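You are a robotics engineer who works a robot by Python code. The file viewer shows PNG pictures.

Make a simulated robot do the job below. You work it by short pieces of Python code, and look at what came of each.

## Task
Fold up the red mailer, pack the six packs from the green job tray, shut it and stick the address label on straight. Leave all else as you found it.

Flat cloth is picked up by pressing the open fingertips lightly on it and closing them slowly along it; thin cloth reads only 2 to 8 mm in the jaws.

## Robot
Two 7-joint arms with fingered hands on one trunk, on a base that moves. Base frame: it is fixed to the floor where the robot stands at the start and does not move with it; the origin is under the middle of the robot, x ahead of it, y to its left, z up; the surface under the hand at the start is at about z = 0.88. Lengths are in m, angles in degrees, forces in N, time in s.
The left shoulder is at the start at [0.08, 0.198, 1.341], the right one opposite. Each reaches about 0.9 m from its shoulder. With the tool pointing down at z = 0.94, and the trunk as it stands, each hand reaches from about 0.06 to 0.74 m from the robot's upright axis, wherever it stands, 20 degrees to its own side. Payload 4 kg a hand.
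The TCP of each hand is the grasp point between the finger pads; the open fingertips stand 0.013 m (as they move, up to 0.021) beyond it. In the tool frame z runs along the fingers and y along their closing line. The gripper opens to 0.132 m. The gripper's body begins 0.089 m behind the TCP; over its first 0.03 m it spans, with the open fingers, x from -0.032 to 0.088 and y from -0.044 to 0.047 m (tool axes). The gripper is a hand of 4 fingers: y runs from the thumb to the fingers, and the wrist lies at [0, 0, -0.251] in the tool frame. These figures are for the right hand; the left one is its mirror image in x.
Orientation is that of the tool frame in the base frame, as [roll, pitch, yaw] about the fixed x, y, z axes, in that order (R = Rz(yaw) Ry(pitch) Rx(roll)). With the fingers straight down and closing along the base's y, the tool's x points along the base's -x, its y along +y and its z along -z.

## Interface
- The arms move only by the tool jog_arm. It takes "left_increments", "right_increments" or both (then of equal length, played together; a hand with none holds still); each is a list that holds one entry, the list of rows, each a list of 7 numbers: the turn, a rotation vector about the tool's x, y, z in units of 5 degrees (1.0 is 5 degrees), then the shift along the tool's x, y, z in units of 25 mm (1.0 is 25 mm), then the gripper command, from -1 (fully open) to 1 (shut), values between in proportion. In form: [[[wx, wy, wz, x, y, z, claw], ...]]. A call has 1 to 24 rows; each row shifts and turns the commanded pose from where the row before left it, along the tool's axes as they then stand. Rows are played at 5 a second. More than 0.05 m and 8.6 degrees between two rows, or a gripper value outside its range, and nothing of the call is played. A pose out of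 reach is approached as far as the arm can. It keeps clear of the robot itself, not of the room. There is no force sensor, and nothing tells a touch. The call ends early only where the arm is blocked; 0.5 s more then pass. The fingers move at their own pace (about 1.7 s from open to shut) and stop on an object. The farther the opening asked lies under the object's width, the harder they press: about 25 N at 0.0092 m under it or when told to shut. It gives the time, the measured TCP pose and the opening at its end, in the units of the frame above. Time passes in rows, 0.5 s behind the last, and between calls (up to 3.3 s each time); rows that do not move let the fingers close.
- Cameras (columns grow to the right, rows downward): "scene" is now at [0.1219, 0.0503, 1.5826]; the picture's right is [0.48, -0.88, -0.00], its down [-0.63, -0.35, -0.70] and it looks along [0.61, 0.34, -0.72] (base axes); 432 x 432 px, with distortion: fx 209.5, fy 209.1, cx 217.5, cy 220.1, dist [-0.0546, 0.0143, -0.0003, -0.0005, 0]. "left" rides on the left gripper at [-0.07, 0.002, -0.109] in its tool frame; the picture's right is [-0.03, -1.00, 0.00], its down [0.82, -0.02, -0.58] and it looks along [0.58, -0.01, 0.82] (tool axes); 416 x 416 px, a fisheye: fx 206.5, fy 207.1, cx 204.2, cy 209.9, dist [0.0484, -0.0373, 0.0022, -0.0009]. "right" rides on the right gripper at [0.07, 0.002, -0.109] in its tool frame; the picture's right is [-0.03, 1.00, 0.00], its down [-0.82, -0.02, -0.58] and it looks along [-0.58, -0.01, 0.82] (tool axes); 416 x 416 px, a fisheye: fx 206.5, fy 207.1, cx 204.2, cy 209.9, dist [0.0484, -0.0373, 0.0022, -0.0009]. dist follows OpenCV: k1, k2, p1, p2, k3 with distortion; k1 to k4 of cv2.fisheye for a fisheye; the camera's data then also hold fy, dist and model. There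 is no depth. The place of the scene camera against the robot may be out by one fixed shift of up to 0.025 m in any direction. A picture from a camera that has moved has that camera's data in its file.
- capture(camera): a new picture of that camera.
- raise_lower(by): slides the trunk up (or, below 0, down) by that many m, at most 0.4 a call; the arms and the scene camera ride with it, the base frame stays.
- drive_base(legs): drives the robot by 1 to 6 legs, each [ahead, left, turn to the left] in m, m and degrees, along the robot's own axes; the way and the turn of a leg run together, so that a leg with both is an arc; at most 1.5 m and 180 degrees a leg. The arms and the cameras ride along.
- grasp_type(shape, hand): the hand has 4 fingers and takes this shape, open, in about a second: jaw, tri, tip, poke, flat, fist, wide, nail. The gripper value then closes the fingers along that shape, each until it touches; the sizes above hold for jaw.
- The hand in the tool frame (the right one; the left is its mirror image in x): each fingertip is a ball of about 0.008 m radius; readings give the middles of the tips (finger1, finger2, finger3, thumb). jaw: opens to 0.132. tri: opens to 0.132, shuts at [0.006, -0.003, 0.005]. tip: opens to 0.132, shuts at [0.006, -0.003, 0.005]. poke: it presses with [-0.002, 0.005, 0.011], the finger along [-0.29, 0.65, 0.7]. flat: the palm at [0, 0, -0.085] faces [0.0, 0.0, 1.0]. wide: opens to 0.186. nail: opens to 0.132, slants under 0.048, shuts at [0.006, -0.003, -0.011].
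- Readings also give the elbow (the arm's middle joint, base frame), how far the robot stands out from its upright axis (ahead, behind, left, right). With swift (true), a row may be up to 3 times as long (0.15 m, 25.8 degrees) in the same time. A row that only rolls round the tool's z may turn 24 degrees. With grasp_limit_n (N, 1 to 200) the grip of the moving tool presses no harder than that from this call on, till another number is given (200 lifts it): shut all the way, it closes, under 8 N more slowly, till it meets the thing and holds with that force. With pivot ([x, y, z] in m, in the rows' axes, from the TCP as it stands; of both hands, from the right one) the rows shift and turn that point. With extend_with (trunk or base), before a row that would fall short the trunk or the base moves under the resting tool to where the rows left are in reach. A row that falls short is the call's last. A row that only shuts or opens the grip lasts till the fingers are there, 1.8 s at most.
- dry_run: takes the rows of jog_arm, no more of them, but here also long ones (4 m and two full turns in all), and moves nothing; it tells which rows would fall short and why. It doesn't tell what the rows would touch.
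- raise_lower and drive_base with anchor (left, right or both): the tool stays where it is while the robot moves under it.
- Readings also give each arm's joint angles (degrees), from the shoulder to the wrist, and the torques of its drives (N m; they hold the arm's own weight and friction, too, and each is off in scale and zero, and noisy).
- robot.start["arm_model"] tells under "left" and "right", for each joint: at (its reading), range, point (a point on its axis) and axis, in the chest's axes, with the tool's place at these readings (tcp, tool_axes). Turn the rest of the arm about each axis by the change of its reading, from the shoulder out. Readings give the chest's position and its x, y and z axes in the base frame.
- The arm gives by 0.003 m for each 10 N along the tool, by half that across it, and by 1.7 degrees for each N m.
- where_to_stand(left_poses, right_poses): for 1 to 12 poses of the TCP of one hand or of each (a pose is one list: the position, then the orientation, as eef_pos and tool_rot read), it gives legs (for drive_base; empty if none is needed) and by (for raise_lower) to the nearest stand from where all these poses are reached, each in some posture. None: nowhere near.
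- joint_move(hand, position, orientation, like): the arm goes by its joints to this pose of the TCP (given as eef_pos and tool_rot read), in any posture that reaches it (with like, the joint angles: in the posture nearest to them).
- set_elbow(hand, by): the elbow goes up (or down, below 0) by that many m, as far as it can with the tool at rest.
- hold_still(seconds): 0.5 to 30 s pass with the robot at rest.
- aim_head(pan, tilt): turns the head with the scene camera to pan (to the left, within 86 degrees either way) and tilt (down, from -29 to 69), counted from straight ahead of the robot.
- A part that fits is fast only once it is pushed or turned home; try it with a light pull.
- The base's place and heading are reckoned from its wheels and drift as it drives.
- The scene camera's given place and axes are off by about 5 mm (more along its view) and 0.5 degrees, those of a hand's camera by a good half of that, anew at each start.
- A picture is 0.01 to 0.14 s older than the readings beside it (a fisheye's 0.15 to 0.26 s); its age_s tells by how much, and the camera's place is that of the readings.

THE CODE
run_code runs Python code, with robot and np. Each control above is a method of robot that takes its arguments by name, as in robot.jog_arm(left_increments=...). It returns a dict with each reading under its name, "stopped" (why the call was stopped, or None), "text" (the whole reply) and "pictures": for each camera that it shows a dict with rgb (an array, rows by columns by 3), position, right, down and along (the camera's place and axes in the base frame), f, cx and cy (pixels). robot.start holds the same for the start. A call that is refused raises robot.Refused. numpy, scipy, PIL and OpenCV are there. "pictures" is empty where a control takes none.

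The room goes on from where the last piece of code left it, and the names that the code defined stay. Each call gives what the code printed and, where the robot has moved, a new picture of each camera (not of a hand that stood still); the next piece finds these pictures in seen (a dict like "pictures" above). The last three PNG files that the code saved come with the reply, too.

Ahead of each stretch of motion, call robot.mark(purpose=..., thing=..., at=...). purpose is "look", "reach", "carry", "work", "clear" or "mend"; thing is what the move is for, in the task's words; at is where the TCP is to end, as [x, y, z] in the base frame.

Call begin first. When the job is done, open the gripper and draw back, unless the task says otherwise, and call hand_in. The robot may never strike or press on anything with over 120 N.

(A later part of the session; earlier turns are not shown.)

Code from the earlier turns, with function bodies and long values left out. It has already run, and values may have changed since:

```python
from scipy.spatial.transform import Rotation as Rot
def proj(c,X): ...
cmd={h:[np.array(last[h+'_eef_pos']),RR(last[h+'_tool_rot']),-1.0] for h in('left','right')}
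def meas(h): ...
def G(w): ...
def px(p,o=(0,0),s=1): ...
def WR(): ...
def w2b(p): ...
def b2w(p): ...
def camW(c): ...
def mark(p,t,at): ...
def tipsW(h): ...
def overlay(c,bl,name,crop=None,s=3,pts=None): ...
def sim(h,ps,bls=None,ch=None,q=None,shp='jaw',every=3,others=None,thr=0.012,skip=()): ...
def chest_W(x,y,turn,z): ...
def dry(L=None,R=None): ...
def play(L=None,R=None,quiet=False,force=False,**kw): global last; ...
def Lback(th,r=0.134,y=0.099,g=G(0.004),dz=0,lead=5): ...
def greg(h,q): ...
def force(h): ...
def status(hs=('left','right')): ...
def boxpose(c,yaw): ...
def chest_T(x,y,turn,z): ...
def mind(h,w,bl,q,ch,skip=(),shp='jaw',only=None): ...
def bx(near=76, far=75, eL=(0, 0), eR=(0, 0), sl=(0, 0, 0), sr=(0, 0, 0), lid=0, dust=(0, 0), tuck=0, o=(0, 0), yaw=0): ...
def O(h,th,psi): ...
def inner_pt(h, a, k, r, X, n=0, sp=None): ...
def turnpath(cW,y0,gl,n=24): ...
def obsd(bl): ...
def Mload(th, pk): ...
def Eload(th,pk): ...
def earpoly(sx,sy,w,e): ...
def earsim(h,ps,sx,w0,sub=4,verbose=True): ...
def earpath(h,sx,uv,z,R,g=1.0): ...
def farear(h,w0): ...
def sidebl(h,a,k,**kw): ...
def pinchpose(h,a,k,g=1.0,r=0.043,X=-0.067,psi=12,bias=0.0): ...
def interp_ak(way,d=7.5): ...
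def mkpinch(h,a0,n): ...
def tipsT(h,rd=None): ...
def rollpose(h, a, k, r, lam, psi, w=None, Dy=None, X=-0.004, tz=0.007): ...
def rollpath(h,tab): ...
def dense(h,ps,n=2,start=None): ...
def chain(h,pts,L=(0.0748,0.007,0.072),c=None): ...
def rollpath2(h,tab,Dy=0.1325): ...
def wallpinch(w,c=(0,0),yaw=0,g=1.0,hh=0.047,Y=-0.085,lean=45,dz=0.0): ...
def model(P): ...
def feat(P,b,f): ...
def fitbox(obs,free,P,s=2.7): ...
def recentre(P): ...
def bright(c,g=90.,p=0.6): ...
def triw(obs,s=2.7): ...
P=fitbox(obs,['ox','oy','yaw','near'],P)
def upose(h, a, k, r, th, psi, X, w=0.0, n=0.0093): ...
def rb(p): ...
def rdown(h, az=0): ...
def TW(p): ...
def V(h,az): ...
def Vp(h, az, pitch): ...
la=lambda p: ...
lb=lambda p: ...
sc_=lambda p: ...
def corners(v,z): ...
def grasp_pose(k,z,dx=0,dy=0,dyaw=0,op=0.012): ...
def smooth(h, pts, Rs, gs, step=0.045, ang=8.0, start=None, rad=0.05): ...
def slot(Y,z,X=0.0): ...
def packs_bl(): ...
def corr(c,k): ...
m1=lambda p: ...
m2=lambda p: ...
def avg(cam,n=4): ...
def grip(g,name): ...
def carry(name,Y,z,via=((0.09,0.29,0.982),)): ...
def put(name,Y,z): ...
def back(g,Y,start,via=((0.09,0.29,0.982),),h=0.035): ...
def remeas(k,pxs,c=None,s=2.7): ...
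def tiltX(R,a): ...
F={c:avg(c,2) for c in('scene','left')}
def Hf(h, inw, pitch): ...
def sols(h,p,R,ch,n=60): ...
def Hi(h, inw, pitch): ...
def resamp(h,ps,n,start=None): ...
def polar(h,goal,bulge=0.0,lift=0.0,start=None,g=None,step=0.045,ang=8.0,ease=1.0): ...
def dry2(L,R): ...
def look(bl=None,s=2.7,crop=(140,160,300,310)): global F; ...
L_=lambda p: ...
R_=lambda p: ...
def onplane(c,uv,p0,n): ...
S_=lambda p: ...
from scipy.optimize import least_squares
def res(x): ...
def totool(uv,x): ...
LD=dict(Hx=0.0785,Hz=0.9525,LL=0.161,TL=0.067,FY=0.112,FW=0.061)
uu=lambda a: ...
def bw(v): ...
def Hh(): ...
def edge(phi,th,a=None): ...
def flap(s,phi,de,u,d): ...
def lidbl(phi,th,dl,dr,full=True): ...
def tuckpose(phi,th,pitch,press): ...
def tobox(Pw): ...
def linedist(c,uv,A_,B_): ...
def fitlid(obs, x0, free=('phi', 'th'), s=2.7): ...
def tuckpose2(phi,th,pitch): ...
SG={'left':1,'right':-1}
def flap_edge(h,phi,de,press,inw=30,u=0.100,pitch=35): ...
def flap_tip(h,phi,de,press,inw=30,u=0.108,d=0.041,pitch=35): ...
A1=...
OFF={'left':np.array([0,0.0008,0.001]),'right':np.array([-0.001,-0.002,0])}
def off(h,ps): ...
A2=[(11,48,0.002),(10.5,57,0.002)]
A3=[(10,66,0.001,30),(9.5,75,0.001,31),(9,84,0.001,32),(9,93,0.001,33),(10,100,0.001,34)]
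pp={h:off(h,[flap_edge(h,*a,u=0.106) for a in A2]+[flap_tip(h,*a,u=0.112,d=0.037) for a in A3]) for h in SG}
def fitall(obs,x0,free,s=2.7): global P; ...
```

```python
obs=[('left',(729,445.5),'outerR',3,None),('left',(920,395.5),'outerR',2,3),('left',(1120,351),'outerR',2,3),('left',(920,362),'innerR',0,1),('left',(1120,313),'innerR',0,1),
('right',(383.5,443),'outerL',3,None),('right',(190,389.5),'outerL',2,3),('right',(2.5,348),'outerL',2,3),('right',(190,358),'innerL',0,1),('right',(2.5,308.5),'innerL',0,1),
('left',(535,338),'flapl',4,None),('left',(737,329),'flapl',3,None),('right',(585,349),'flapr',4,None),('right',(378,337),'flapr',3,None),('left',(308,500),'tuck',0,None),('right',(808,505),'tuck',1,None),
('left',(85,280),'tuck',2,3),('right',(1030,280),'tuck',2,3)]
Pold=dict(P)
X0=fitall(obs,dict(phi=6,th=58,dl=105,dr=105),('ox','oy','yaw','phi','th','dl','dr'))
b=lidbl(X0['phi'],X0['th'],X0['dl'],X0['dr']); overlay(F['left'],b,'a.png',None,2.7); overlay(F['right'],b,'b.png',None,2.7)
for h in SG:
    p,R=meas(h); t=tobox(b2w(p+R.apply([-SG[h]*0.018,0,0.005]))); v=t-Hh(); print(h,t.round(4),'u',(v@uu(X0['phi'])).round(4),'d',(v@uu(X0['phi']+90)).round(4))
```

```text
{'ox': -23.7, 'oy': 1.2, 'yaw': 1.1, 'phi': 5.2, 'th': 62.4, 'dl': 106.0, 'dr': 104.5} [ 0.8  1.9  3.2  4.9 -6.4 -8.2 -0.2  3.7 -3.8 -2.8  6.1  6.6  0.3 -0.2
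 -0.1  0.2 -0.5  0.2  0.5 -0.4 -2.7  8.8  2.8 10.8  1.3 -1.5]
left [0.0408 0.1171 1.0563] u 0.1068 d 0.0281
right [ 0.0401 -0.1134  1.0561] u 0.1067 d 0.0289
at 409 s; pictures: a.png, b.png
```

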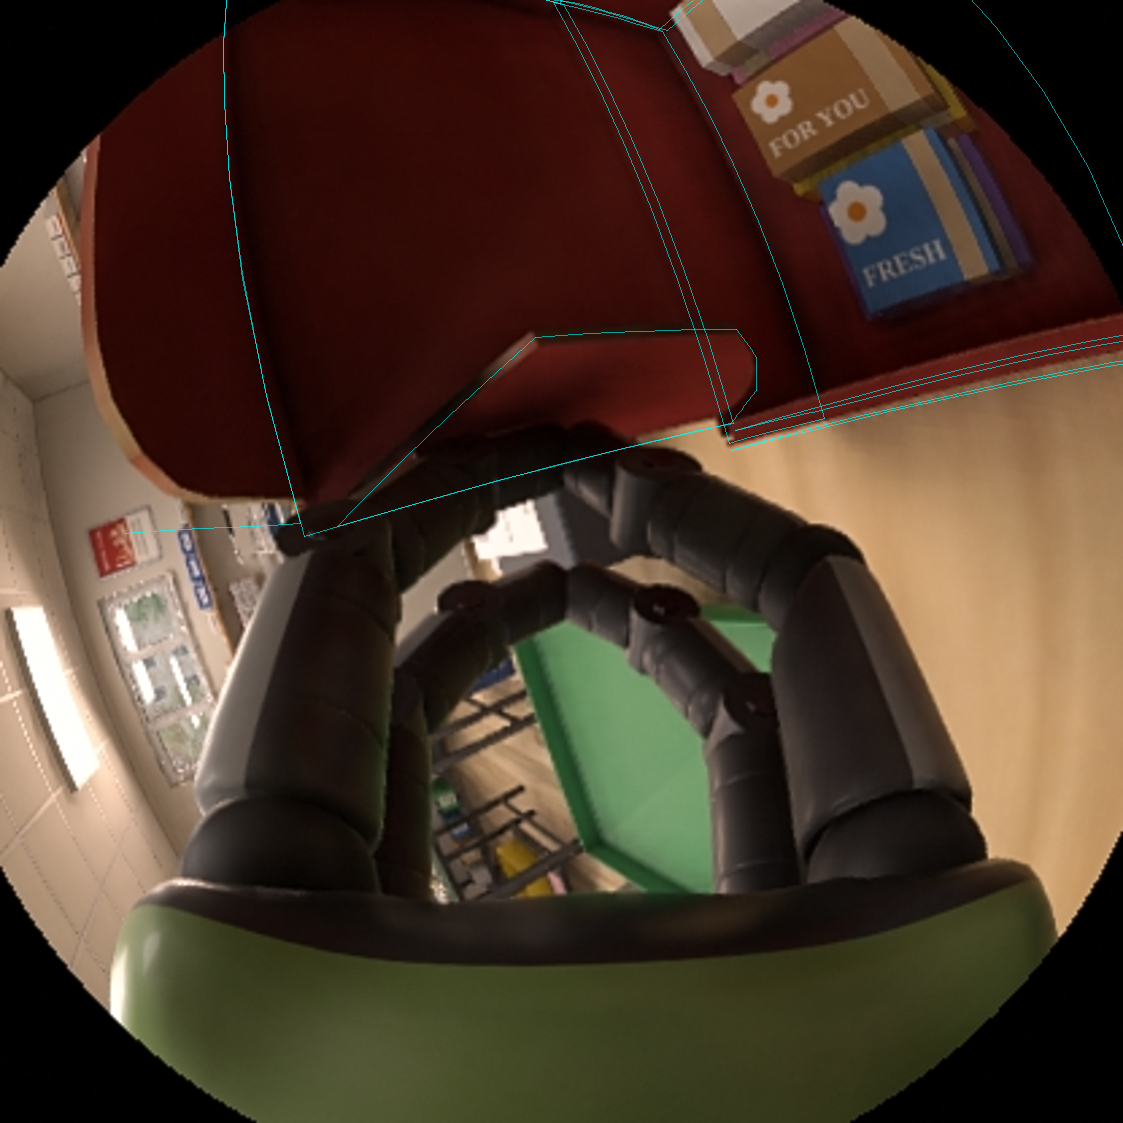

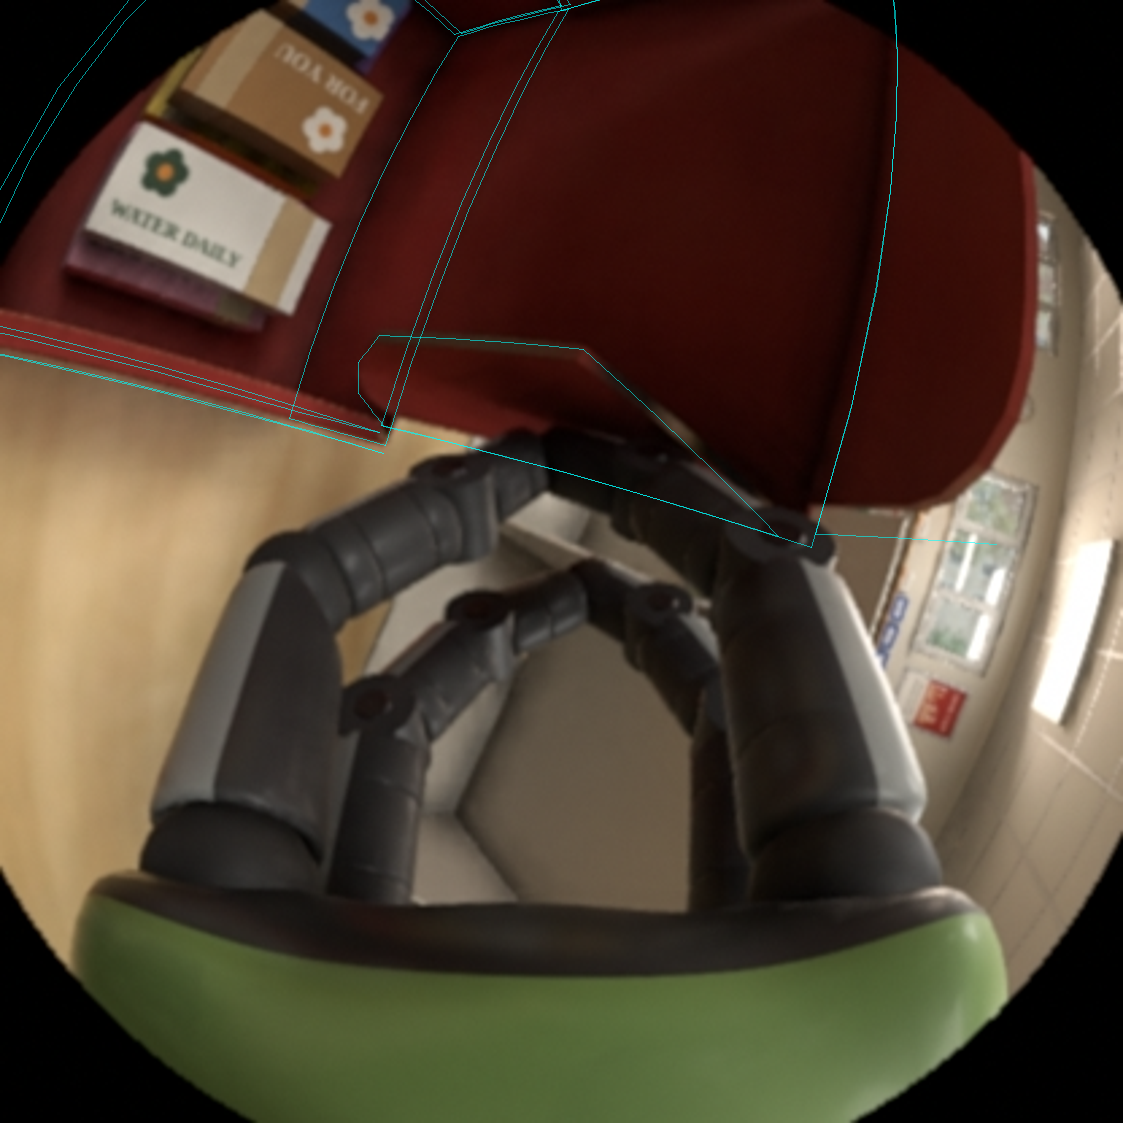

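```python
P['ox']=-0.0195; P['yaw']=1.15; phi0=6.5
def swing(h,seq,phi0,start=None):
    s=SG[h]; a=start or cmd[h]; tp=np.array([-s*0.018,0,0.005]); t=tobox(b2w(a[0]+a[1].apply(tp))); v=t-Hh(); u,d=v@uu(phi0),v@uu(phi0+90); out=[]
    for phi,inw,du,dy in seq:
        R=Hi(h,inw,35); q=Hh()+(u+du)*uu(phi)+d*uu(phi+90)+[0,t[1]+s*dy,0]; out.append([w2b(bw(q))-R.apply(tp),R,1.0])
    return out
B1=[(10,35,-0.001,0),(16,36,-0.002,0),(22,38,-0.0025,0),(28,40,-0.003,0),(34,42,-0.003,0),(40,43,-0.003,0.0005),(46,44,-0.003,0.001),(52,45,-0.003,0.001),(58,45,-0.003,0.001)]
pp={h:swing(h,B1,phi0) for h in SG}
for h in SG: sim(h,pp[h],[lidbl(a[0],60,103,103) for a in B1],every=1,thr=0.012)
```

```text
l 0 [0.017 0.135 1.056] [  9 -29  76  61  60 -79 -22]   mid-tuck 9 | tip-flapl -3
l 1 [0.007 0.134 1.05 ] [  9 -31  76  63  61 -79 -24]   mid-tuck 8 | tip-flapl -3
l 2 [-0.002  0.134  1.043] [ 10 -32  75  63  63 -80 -27]   dist-lid 12 | mid-tuck 8 | tip-flapl -4
l 3 [-0.01   0.134  1.035] [ 11 -33  75  63  66 -82 -29]   dist-lid 9 | mid-tuck 8 | tip-flapl -4
l 4 [-0.017  0.133  1.027] [ 12 -33  74  63  68 -83 -32]   mid-lid 6 | mid-tuck 9 | tip-flapl -4
l 5 [-0.024  0.133  1.018] [ 13 -34  73  63  69 -83 -34]   mid-lid 3 | mid-tuck 9 | tip-flapl -4
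l 6 [-0.03   0.134  1.008] [ 13 -34  72  63  70 -84 -36]   mid-lid 2 | mid-tuck 10 | tip-flapl -3
l 7 [-0.034  0.133  0.998] [ 14 -34  71  63  72 -84 -38]   dist-lid 0 | tip-flapl -3
l 8 [-0.038  0.133  0.987] [ 14 -34  70  63  72 -83 -40]   dist-lid -1 | tip-flapl -3
r 0 [ 0.021 -0.133  1.055] [  8 -26  73  61  61 -80 -23]   mid-tuck 11 | tip-flapr -1
r 1 [ 0.012 -0.133  1.049] [  9 -28  73  63  62 -81 -24]   mid-tuck 11 | tip-flapr -1
r 2 [ 0.003 -0.133  1.042] [ 10 -29  73  63  65 -82 -27]   mid-tuck 11 | tip-flapr -1
r 3 [-0.005 -0.133  1.034] [ 11 -29  72  63  67 -84 -29]   dist-lid 11 | mid-tuck 11 | tip-flapr -1
r 4 [-0.012 -0.133  1.026] [ 12 -30  71  63  69 -85 -32]   mid-lid 8 | mid-tuck 11 | tip-flapr -2
r 5 [-0.019 -0.133  1.017] [ 12 -30  71  63  70 -85 -34]   mid-lid 6 | mid-tuck 11 | tip-flapr -1
r 6 [-0.024 -0.134  1.007] [ 13 -31  70  63  72 -85 -36]   dist-lid 4 | tip-flapr -1
r 7 [-0.029 -0.134  0.997] [ 13 -31  68  62  73 -86 -38]   dist-lid 3 | tip-flapr -1
r 8 [-0.033 -0.134  0.986] [ 13 -31  67  63  73 -84 -40]   dist-lid 1 | tip-flapr -1
at 409 s; pictures: none, as the robot has not moved
```

```python
def swing(h,seq,phi0,start=None):
    s=SG[h]; a=start or cmd[h]; tp=np.array([-s*0.018,0,0.005]); t=tobox(b2w(a[0]+a[1].apply(tp))); v=t-Hh(); u,d=v@uu(phi0),v@uu(phi0+90); out=[]
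    for phi,inw,pt,du,dy in seq:
        R=Hi(h,inw,pt); q=Hh()+(u+du)*uu(phi)+d*uu(phi+90)+[0,t[1]+s*dy,0]; out.append([w2b(bw(q))-R.apply(tp),R,1.0])
    return out
B1=[(10,35,34,-0.001,0),(16,36,33,-0.002,0),(22,38,31,-0.0025,0),(28,40,29,-0.003,0),(34,42,27,-0.003,0),(40,44,26,-0.003,0.0005),(46,46,25,-0.003,0.001),(52,47,24,-0.003,0.001),(58,48,23,-0.003,0.001)]
pp={h:swing(h,B1,phi0) for h in SG}
for h in SG: sim(h,pp[h],[lidbl(a[0],60,103,103) for a in B1],every=4,thr=0.006,skip=('flapl','flapr'))
mark('work','lid of the mailer',b2w(pp['right'][-1][0]))
play(L=pp['left'],R=pp['right']); look(lidbl(58,60,103,103),crop=(140,150,300,290))
```

```text
l 0 [0.017 0.135 1.056] [  9 -30  75  62  60 -78 -24]   
l 4 [-0.017  0.133  1.026] [ 15 -34  69  65  76 -77 -41]   
l 7 [-0.034  0.133  0.997] [ 18 -32  64  62  85 -81 -51]   dist-lid 6
l 8 [-0.038  0.133  0.986] [ 19 -31  62  61  87 -81 -54]   dist-lid 5
r 0 [ 0.021 -0.133  1.055] [  8 -27  73  62  62 -79 -24]   
r 4 [-0.012 -0.133  1.025] [ 14 -30  67  65  77 -79 -41]   
r 8 [-0.032 -0.133  0.985] [ 18 -28  60  61  88 -83 -54]   
left W [-0.0391  0.1334  0.983 ] err [-1.1  0.3 -3.4] rot [-0.3  0.2  0.1] w 0.0 q [ 19 -31  61  62  88 -81 -54] pushes [-1.1  0.8  0.7]
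right W [-0.0332 -0.1281  0.9853] err [-0.9  5.3  0.2] rot [ 0.2 -0.1  0. ] w 0.0 q [ 18 -29  60  62  88 -83 -54] pushes [0.2 1.3 0.5]
t 412.5 chestW [-0.592 -0.001  1.376] stopped None
at 412 s; pictures: scene, right, left, a.png, b.png, c.png
```

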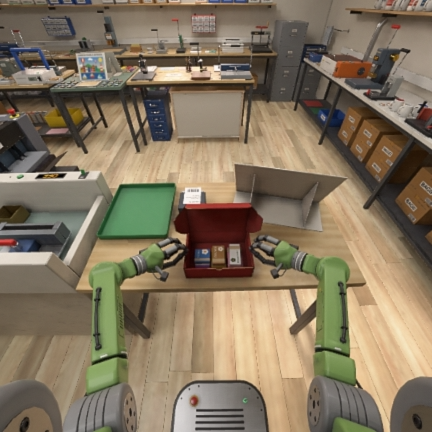

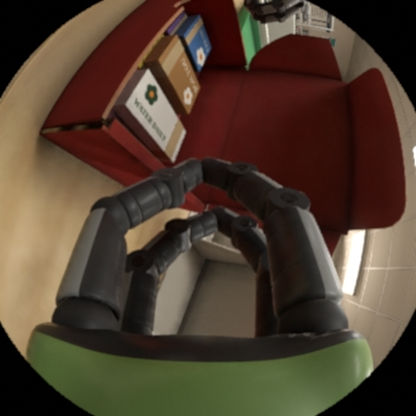

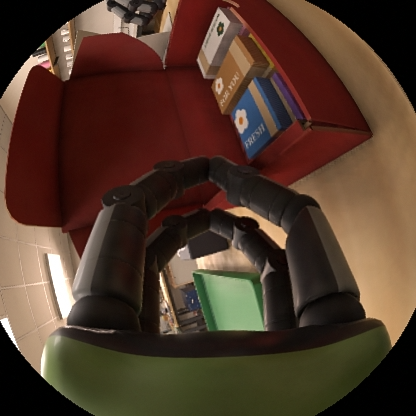

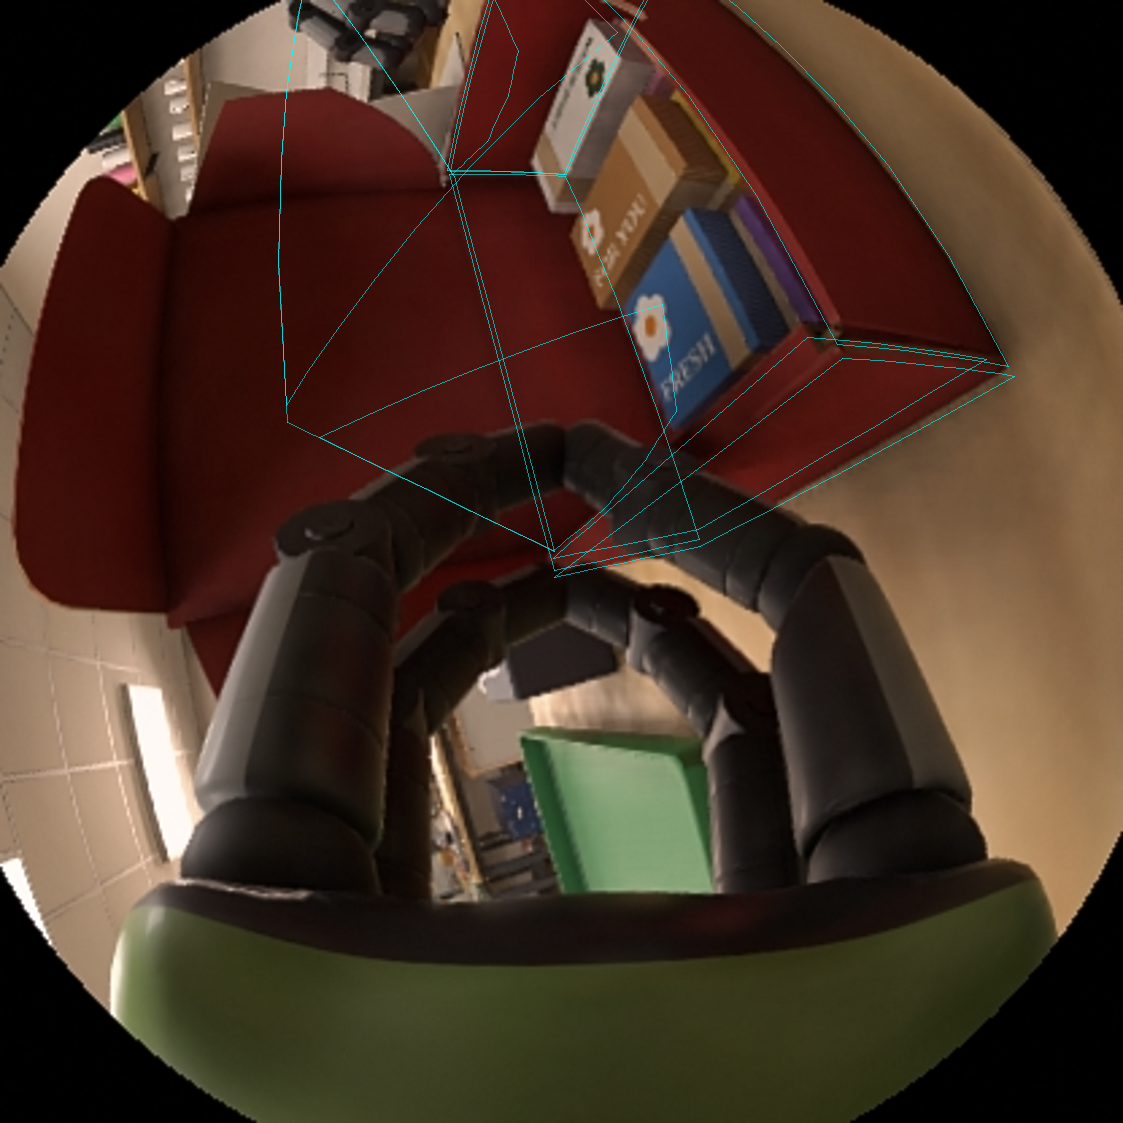

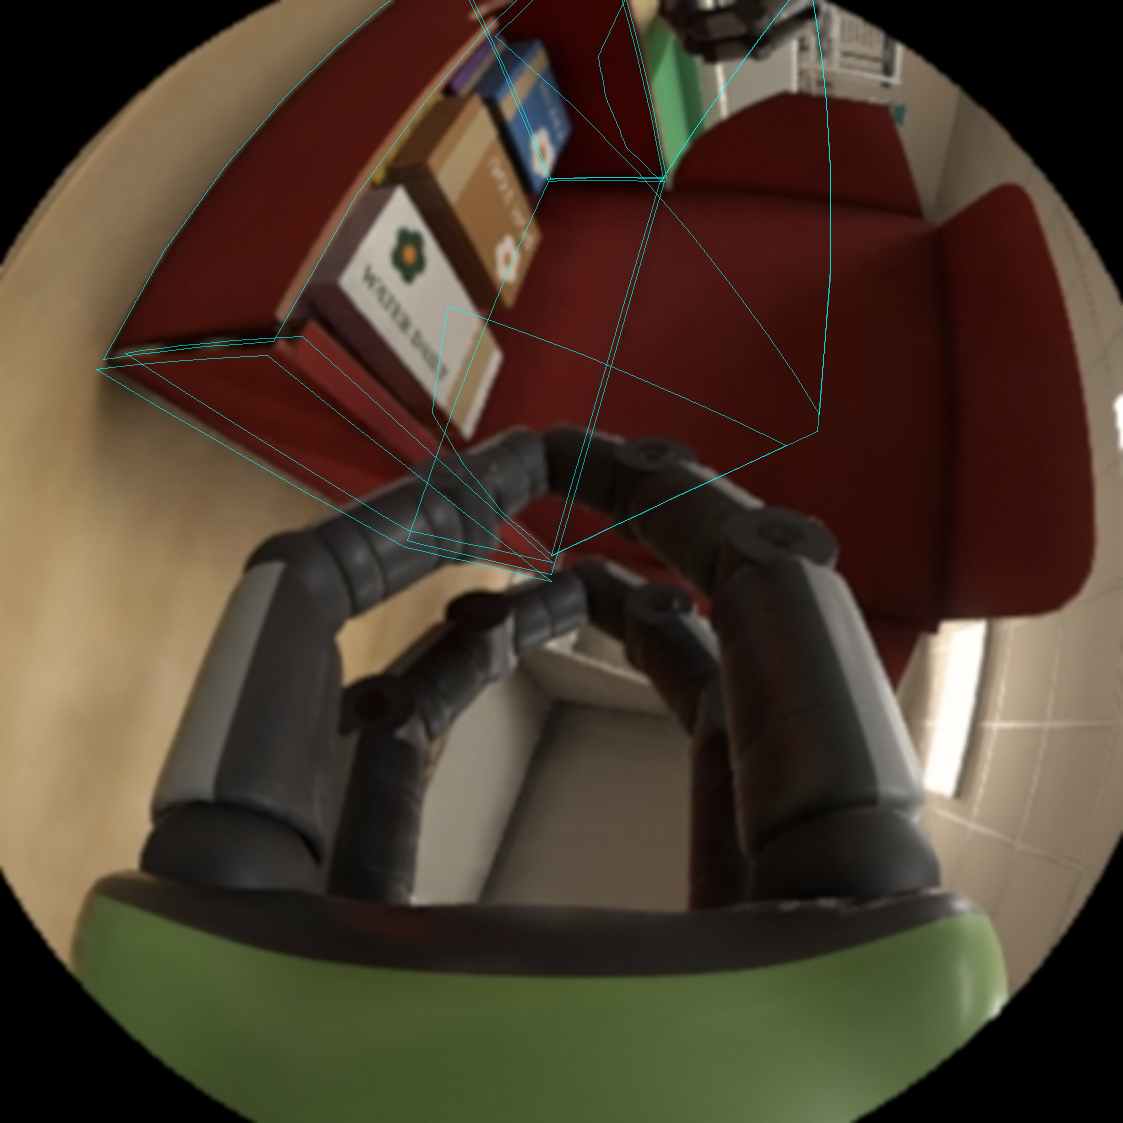

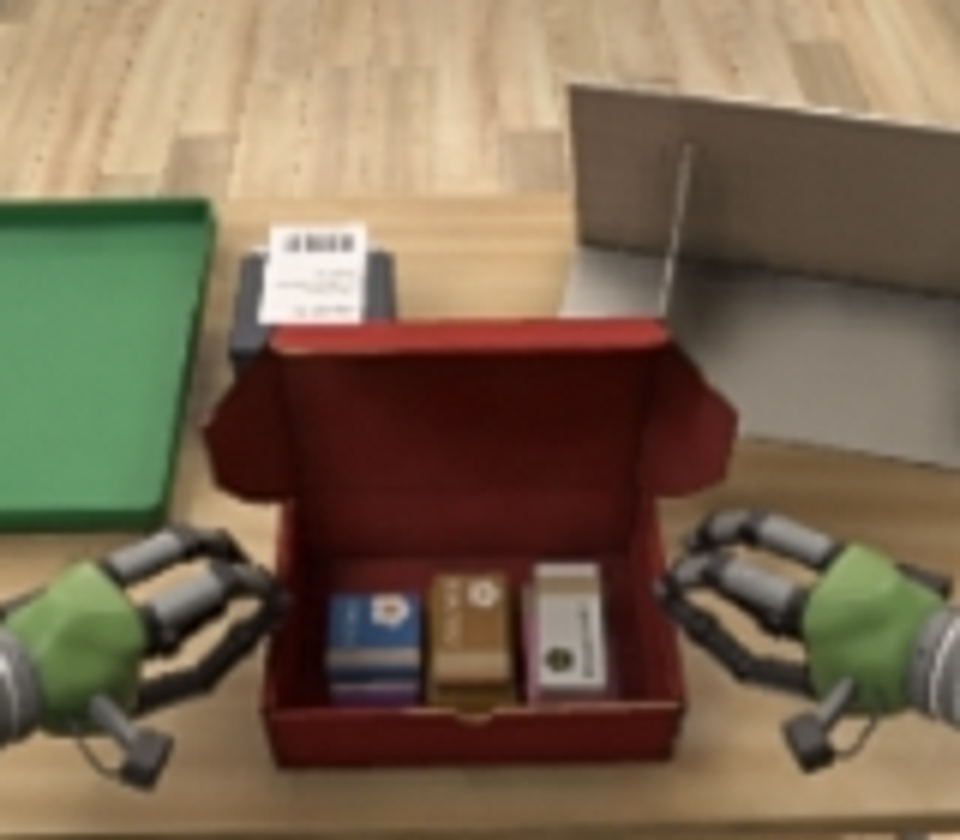

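```python
obs=[('left',(1008,366),'front',0,None),('left',(838,335),'front',3,None),('right',(106,357),'front',1,None),('right',(278,330),'front',2,None),
('left',(224,101),'flapr',4,None),('left',(328,87),'flapr',3,None),('right',(893,107),'flapl',4,None),('right',(790,92),'flapl',3,None),
('left',(174,220),'lid',2,None),('left',(170,626),'lid',3,None),('right',(940,230),'lid',3,None),('right',(937,631),'lid',2,None),('left',(20,450),'tuck',2,3),('right',(1092,480),'tuck',2,3),('left',(447,186),'lid',1,None),('right',(668,187),'lid',0,None)]
X0=fitall(obs,dict(phi=3,th=58,dl=52,dr=52),('ox','oy','yaw','phi','th','dl','dr'))
b=lidbl(X0['phi'],X0['th'],X0['dl'],X0['dr']); overlay(F['left'],b,'a.png',None,2.7); overlay(F['right'],b,'b.png',None,2.7)
```

```text
{'ox': -19.2, 'oy': 2.0, 'yaw': 1.3, 'phi': -1.0, 'th': 60.8, 'dl': 56.8, 'dr': 49.8} [ 0.5  0.8  0.3  4.5 -0.2  0.6 -0.5  4.1 -0.3  0.7 -1.5 -0.2  0.1  1.3
  0.4 -0.1  0.3 -1.5 -1.5  3.  -0.9 -1.8  0.4  3.9 -0.7  0.7  2.7 -3.
 -3.  -1.7]
at 412 s; pictures: a.png, b.png
```

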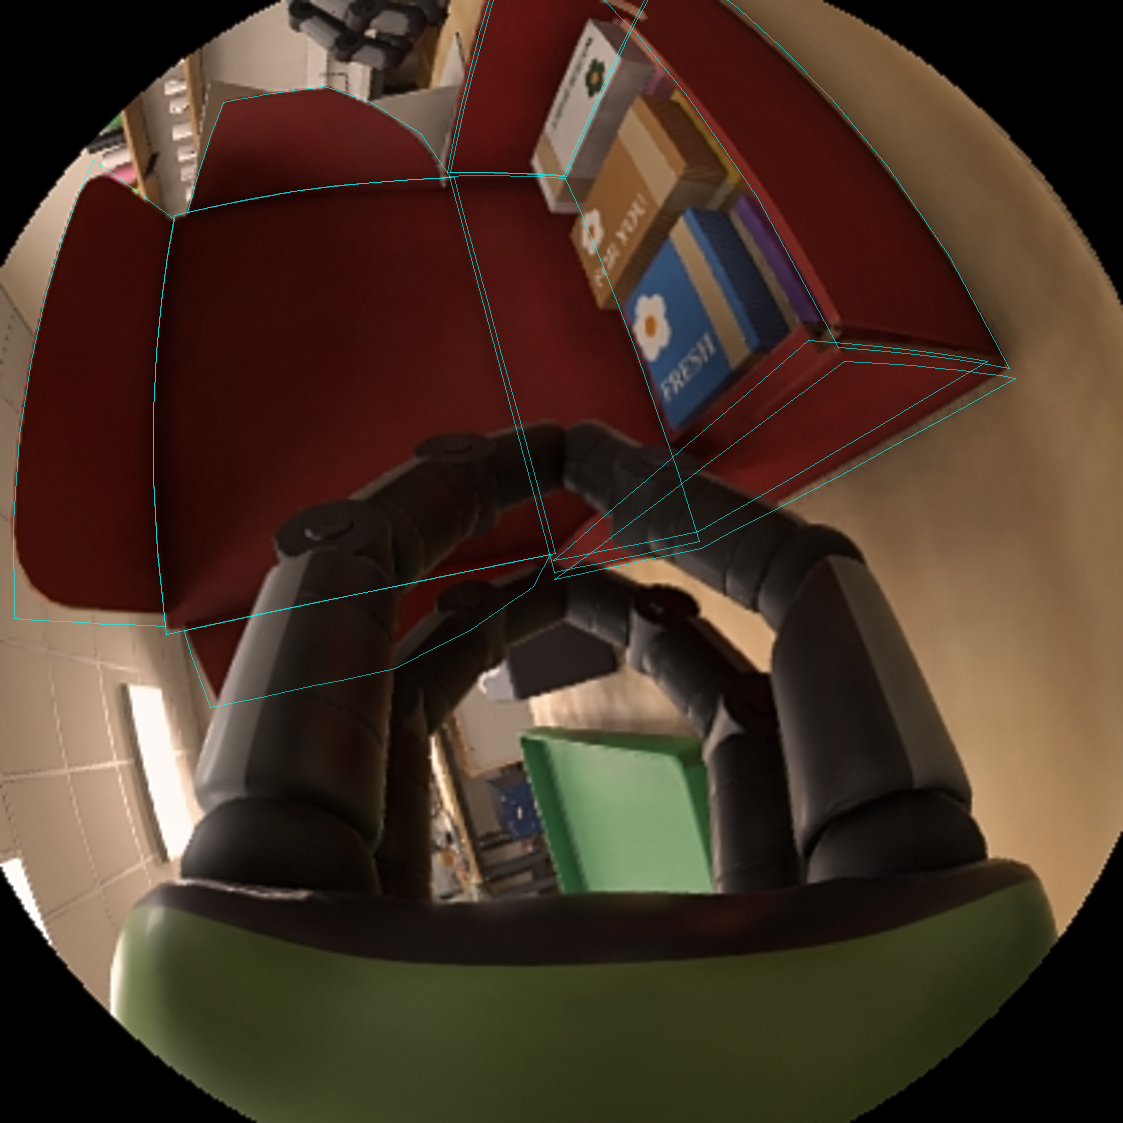

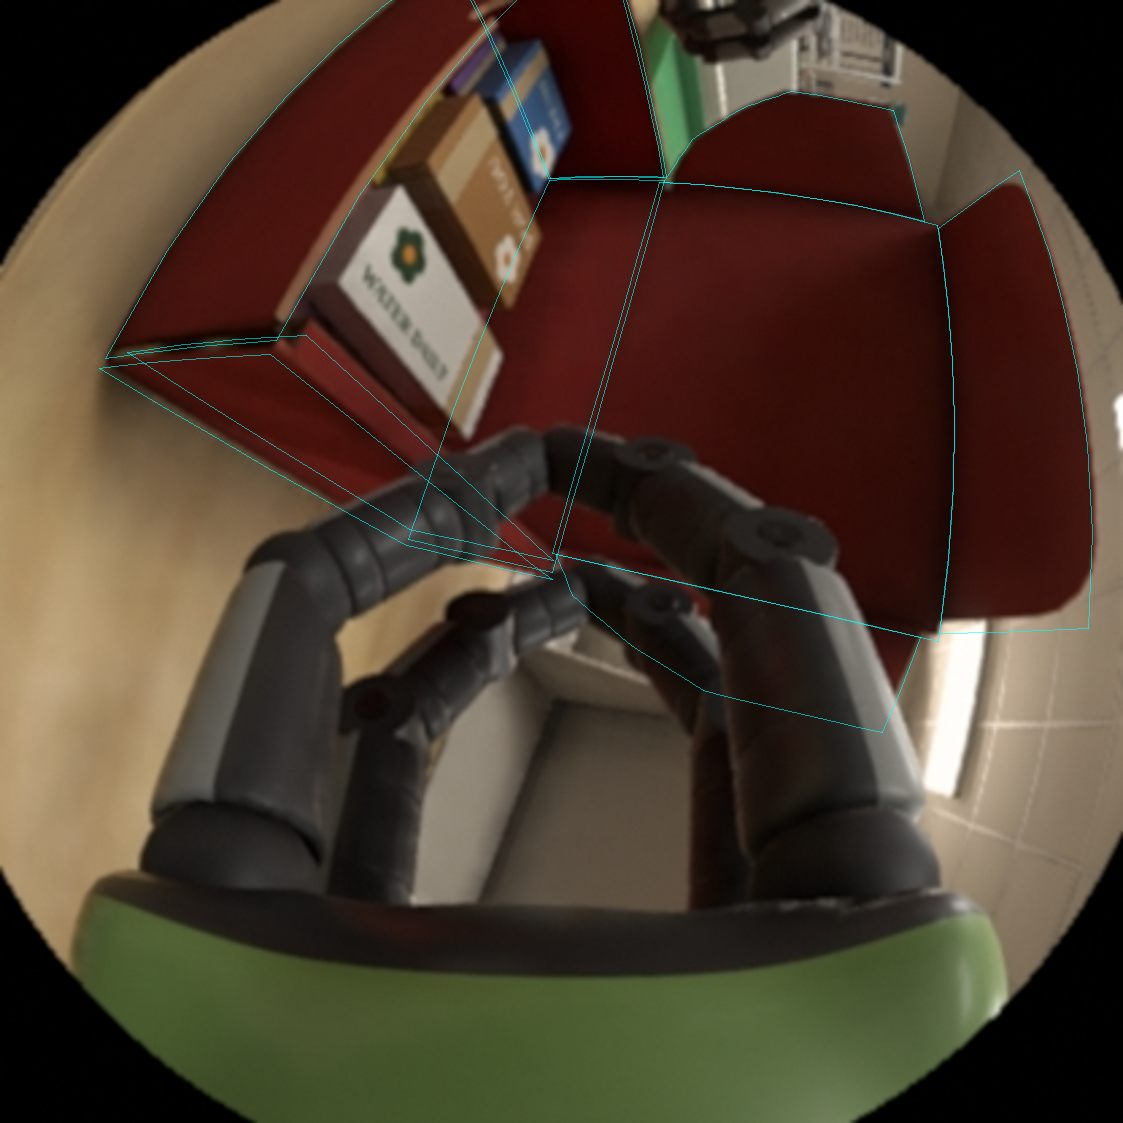

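```python
WO=0.052
def hook(h,phi,de,uup,gap=0.0,inw=45,pitch=50,w=WO,dy=0.0):
    # upper inner tip behind the lid at uup; lower inner tip on the flap
    s=SG[h]; R=Hi(h,inw,pitch); sy=np.sign(R.apply([0,1,0])[2]); up=np.array([-s*0.018,sy*(w/2+0.008),0.005]); lo=up*[1,-1,1]
    Rb=Rot.from_euler('z',-P['yaw'],degrees=True)*WR().inv()*R; D=Rb.apply(lo-up)
    U=Hh()+uup*uu(phi)-(0.010+gap)*uu(phi+90); Lo=U+D; v=Lo-Hh(); dn=v@uu(phi+90); a=np.radians(de)
    d=(dn+0.010*np.cos(a))/np.sin(a); Lo[1]=s*(LD['FY']+d*np.cos(a)+0.010*np.sin(a)+dy)
    hook.info=(round(v@uu(phi),3),round(d,3),round(Lo[1],4),round(Lo[2],4))
    return [w2b(bw(Lo))-R.apply(lo),R,G(w)]
C1=[(-1,52,0.157,0.012,0.012),(-1,54,0.157,0.010,0),(-1,66,0.157,0.006,0),(-1,78,0.156,0.004,0),(-1,90,0.155,0.003,0),(0,101,0.154,0.002,0)]
C2=[(5,102,0.149,0.002,0),(10,102,0.143,0.002,0),(15,102,0.137,0.001,0),(21,102,0.130,0,0),(27,102,0.123,0,0)]
C3=[(33,101,0.117,0,0),(39,100,0.113,0,0),(45,99,0.110,0,0),(51,98,0.108,0,0),(57,97,0.107,0,0)]
for h in SG:
    ps=[]
    for a in C1+C2+C3:
        ps.append(hook(h,a[0],a[1],a[2],a[3],dy=a[4]))
        if h=='left': print(a,hook.info)
    sim(h,ps,[lidbl(a[0],61,a[1],a[1]) for a in C1+C2+C3],every=1 if h=='left' else 5,thr=0.012 if h=='left' else -0.006)
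```

```text
(-1, 52, 0.157, 0.012, 0.012) (np.float64(0.113), np.float64(0.026), np.float64(0.1487), np.float64(1.0654))
(-1, 54, 0.157, 0.01, 0) (np.float64(0.113), np.float64(0.027), np.float64(0.137), np.float64(1.0654))
(-1, 66, 0.157, 0.006, 0) (np.float64(0.113), np.float64(0.026), np.float64(0.1329), np.float64(1.0655))
(-1, 78, 0.156, 0.004, 0) (np.float64(0.112), np.float64(0.025), np.float64(0.1279), np.float64(1.0645))
(-1, 90, 0.155, 0.003, 0) (np.float64(0.111), np.float64(0.023), np.float64(0.123), np.float64(1.0635))
(0, 101, 0.154, 0.002, 0) (np.float64(0.11), np.float64(0.023), np.float64(0.1184), np.float64(1.0628))
(5, 102, 0.149, 0.002, 0) (np.float64(0.109), np.float64(0.027), np.float64(0.1172), np.float64(1.0583))
(10, 102, 0.143, 0.002, 0) (np.float64(0.106), np.float64(0.03), np.float64(0.1165), np.float64(1.0517))
(15, 102, 0.137, 0.001, 0) (np.float64(0.104), np.float64(0.035), np.float64(0.1156), np.float64(1.044))
(21, 102, 0.13, 0, 0) (np.float64(0.102), np.float64(0.039), np.float64(0.1147), np.float64(1.0337))
(27, 102, 0.123, 0, 0) (np.float64(0.101), np.float64(0.041), np.float64(0.1142), np.float64(1.0229))
(33, 101, 0.117, 0, 0) (np.float64(0.1), np.float64(0.044), np.float64(0.1145), np.float64(1.0124))
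(39, 100, 0.113, 0, 0) (np.float64(0.102), np.float64(0.045), np.float64(0.115), np.float64(1.0029))
(45, 99, 0.11, 0, 0) (np.float64(0.105), np.float64(0.046), np.float64(0.1157), np.float64(0.9936))
(51, 98, 0.108, 0, 0) (np.float64(0.109), np.float64(0.046), np.float64(0.1165), np.float64(0.9845))
(57, 97, 0.107, 0, 0) (np.float64(0.114), np.float64(0.046), np.float64(0.1173), np.float64(0.9755))
l 0 [0.073 0.149 1.091] [   8    3   73   36   63 -103  -15]   dist-lid 11 | dist-tuck 11 | tip-flapl 11
l 1 [0.071 0.138 1.091] [   7    2   74   37   62 -102  -14]   dist-lid 9 | dist-tuck 9 | tip-flapl 2
l 2 [0.067 0.133 1.091] [   6    0   74   38   62 -102  -13]   dist-lid 5 | dist-tuck 5 | tip-flapl 2
l 3 [0.065 0.128 1.09 ] [   5    0   75   38   61 -102  -13]   dist-lid 3 | dist-tuck 3 | tip-flapl 1
l 4 [0.064 0.123 1.089] [   5   -1   75   39   61 -102  -12]   dist-lid 2 | dist-tuck 2 | tip-flapl 1
l 5 [0.061 0.119 1.088] [   4   -2   75   39   60 -102  -12]   dist-lid 1 | dist-tuck 1 | tip-flapl 1
l 6 [0.048 0.117 1.084] [   4   -6   77   42   60 -102  -12]   dist-lid 0 | dist-tuck 0 | tip-flapl 2
l 7 [0.036 0.116 1.077] [   4  -10   79   44   60 -102  -12]   dist-lid 0 | dist-tuck 0 | tip-flapl 2
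l 8 [0.024 0.115 1.07 ] [   4  -14   80   47   60 -101  -12]   dist-lid 0 | dist-tuck 0 | tip-flapl 2
l 9 [0.012 0.114 1.059] [   4  -18   80   49   60 -100  -13]   mid-lid 0 | mid-tuck 0 | tip-flapl 1
l 10 [0.002 0.113 1.049] [  4 -21  80  51  59 -99 -14]   tip-lid 1 | mid-tuck 5 | tip-flapl 1
l 11 [-0.007  0.113  1.038] [  4 -23  80  53  59 -98 -15]   tip-lid 1 | mid-tuck 8 | tip-flapl 2
l 12 [-0.015  0.114  1.029] [  4 -26  80  55  59 -97 -16]   tip-lid 1 | tip-flapl 2
l 13 [-0.022  0.114  1.019] [  5 -28  79  56  58 -96 -17]   tip-lid 1 | tip-flapl 2
l 14 [-0.029  0.115  1.01 ] [  5 -30  79  58  58 -95 -18]   tip-lid 1 | tip-flapl 1
l 15 [-0.036  0.116  1.001] [  5 -31  78  59  58 -94 -19]   tip-lid 1 | tip-flapl 2
r 0 [ 0.079 -0.141  1.091] [   7    6   70   36   64 -104  -16]   
r 5 [ 0.066 -0.111  1.088] [   4    1   72   39   62 -103  -13]   
r 10 [ 0.007 -0.108  1.049] [   4  -17   78   51   61 -101  -15]   
r 15 [-0.03  -0.112  1.001] [  5 -28  76  58  59 -96 -20]
at 412 s; pictures: none, as the robot has not moved
```

```python
pp={}
for h in SG:
    s=SG[h]; g0=off(h,[hook(h,-1,52,0.157,0.012,dy=0.014)])[0]
    pp[h]=smooth(h,[bw([-0.025,s*0.175,1.02]),bw([0.035,s*0.205,1.085]),bw([0.085,s*0.18,1.098]),b2w(g0[0])],[None,Hi(h,45,45),g0[1],None],[G(WO),None,None,None],rad=0.04,step=0.035)
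    sim(h,pp[h],lidbl(-1,61,57,50),every=3,thr=0.015)
print(len(pp['left']),len(pp['right']))
```

```text
l 0 [-0.044  0.159  1.006] [ 21 -33  67  64  84 -88 -46]   
l 3 [0.004 0.202 1.075] [  19  -18   78   52   74 -106  -22]   
l 6 [0.073 0.152 1.092] [   8    3   71   38   63 -104  -14]   dist-lid 11 | dist-tuck 12 | tip-flapl 14
r 0 [-0.037 -0.158  1.006] [ 21 -29  65  63  85 -91 -45]   
r 3 [ 0.013 -0.197  1.075] [  18  -13   75   51   75 -107  -22]   tip-flapr 12
r 6 [ 0.078 -0.145  1.091] [   7    6   68   38   64 -105  -15]   dist-lid 11 | dist-tuck 11 | dist-flapr 12
7 7
at 412 s; pictures: none, as the robot has not moved
```

```python
mark('mend','dust flaps and lid of the mailer',b2w(pp['right'][-1][0]))
play(L=pp['left'],R=pp['right']); look(lidbl(-1,61,57,50),crop=(140,150,300,290))
for h in SG: print(tobox(tipsW(h)).round(4))
```

```text
left W [0.0728 0.1551 1.0887] err [ 0.1  3.  -3.4] rot [-0.   0.1 -0.1] w 0.0521 q [   8    3   71   39   64 -105  -14] pushes [ 0.2 -0.3 -0.1]
right W [ 0.0785 -0.1417  1.0901] err [ 0.2  3.4 -1. ] rot [ 0.1 -0.3  0. ] w 0.0522 q [   7    5   69   40   64 -105  -15] pushes [ 0.4  0.4 -0.3]
t 415.0 chestW [-0.59  -0.001  1.376] stopped None
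[[0.1037 0.1177 1.1071]
 [0.1292 0.1433 1.1057]
 [0.0926 0.1791 1.0623]
 [0.0655 0.154  1.063 ]]
[[ 0.1023 -0.1131  1.1082]
 [ 0.1279 -0.1377  1.1077]
 [ 0.091  -0.1741  1.0647]
 [ 0.0657 -0.1487  1.0642]]
at 415 s; pictures: scene, right, left, a.png, b.png, c.png
```

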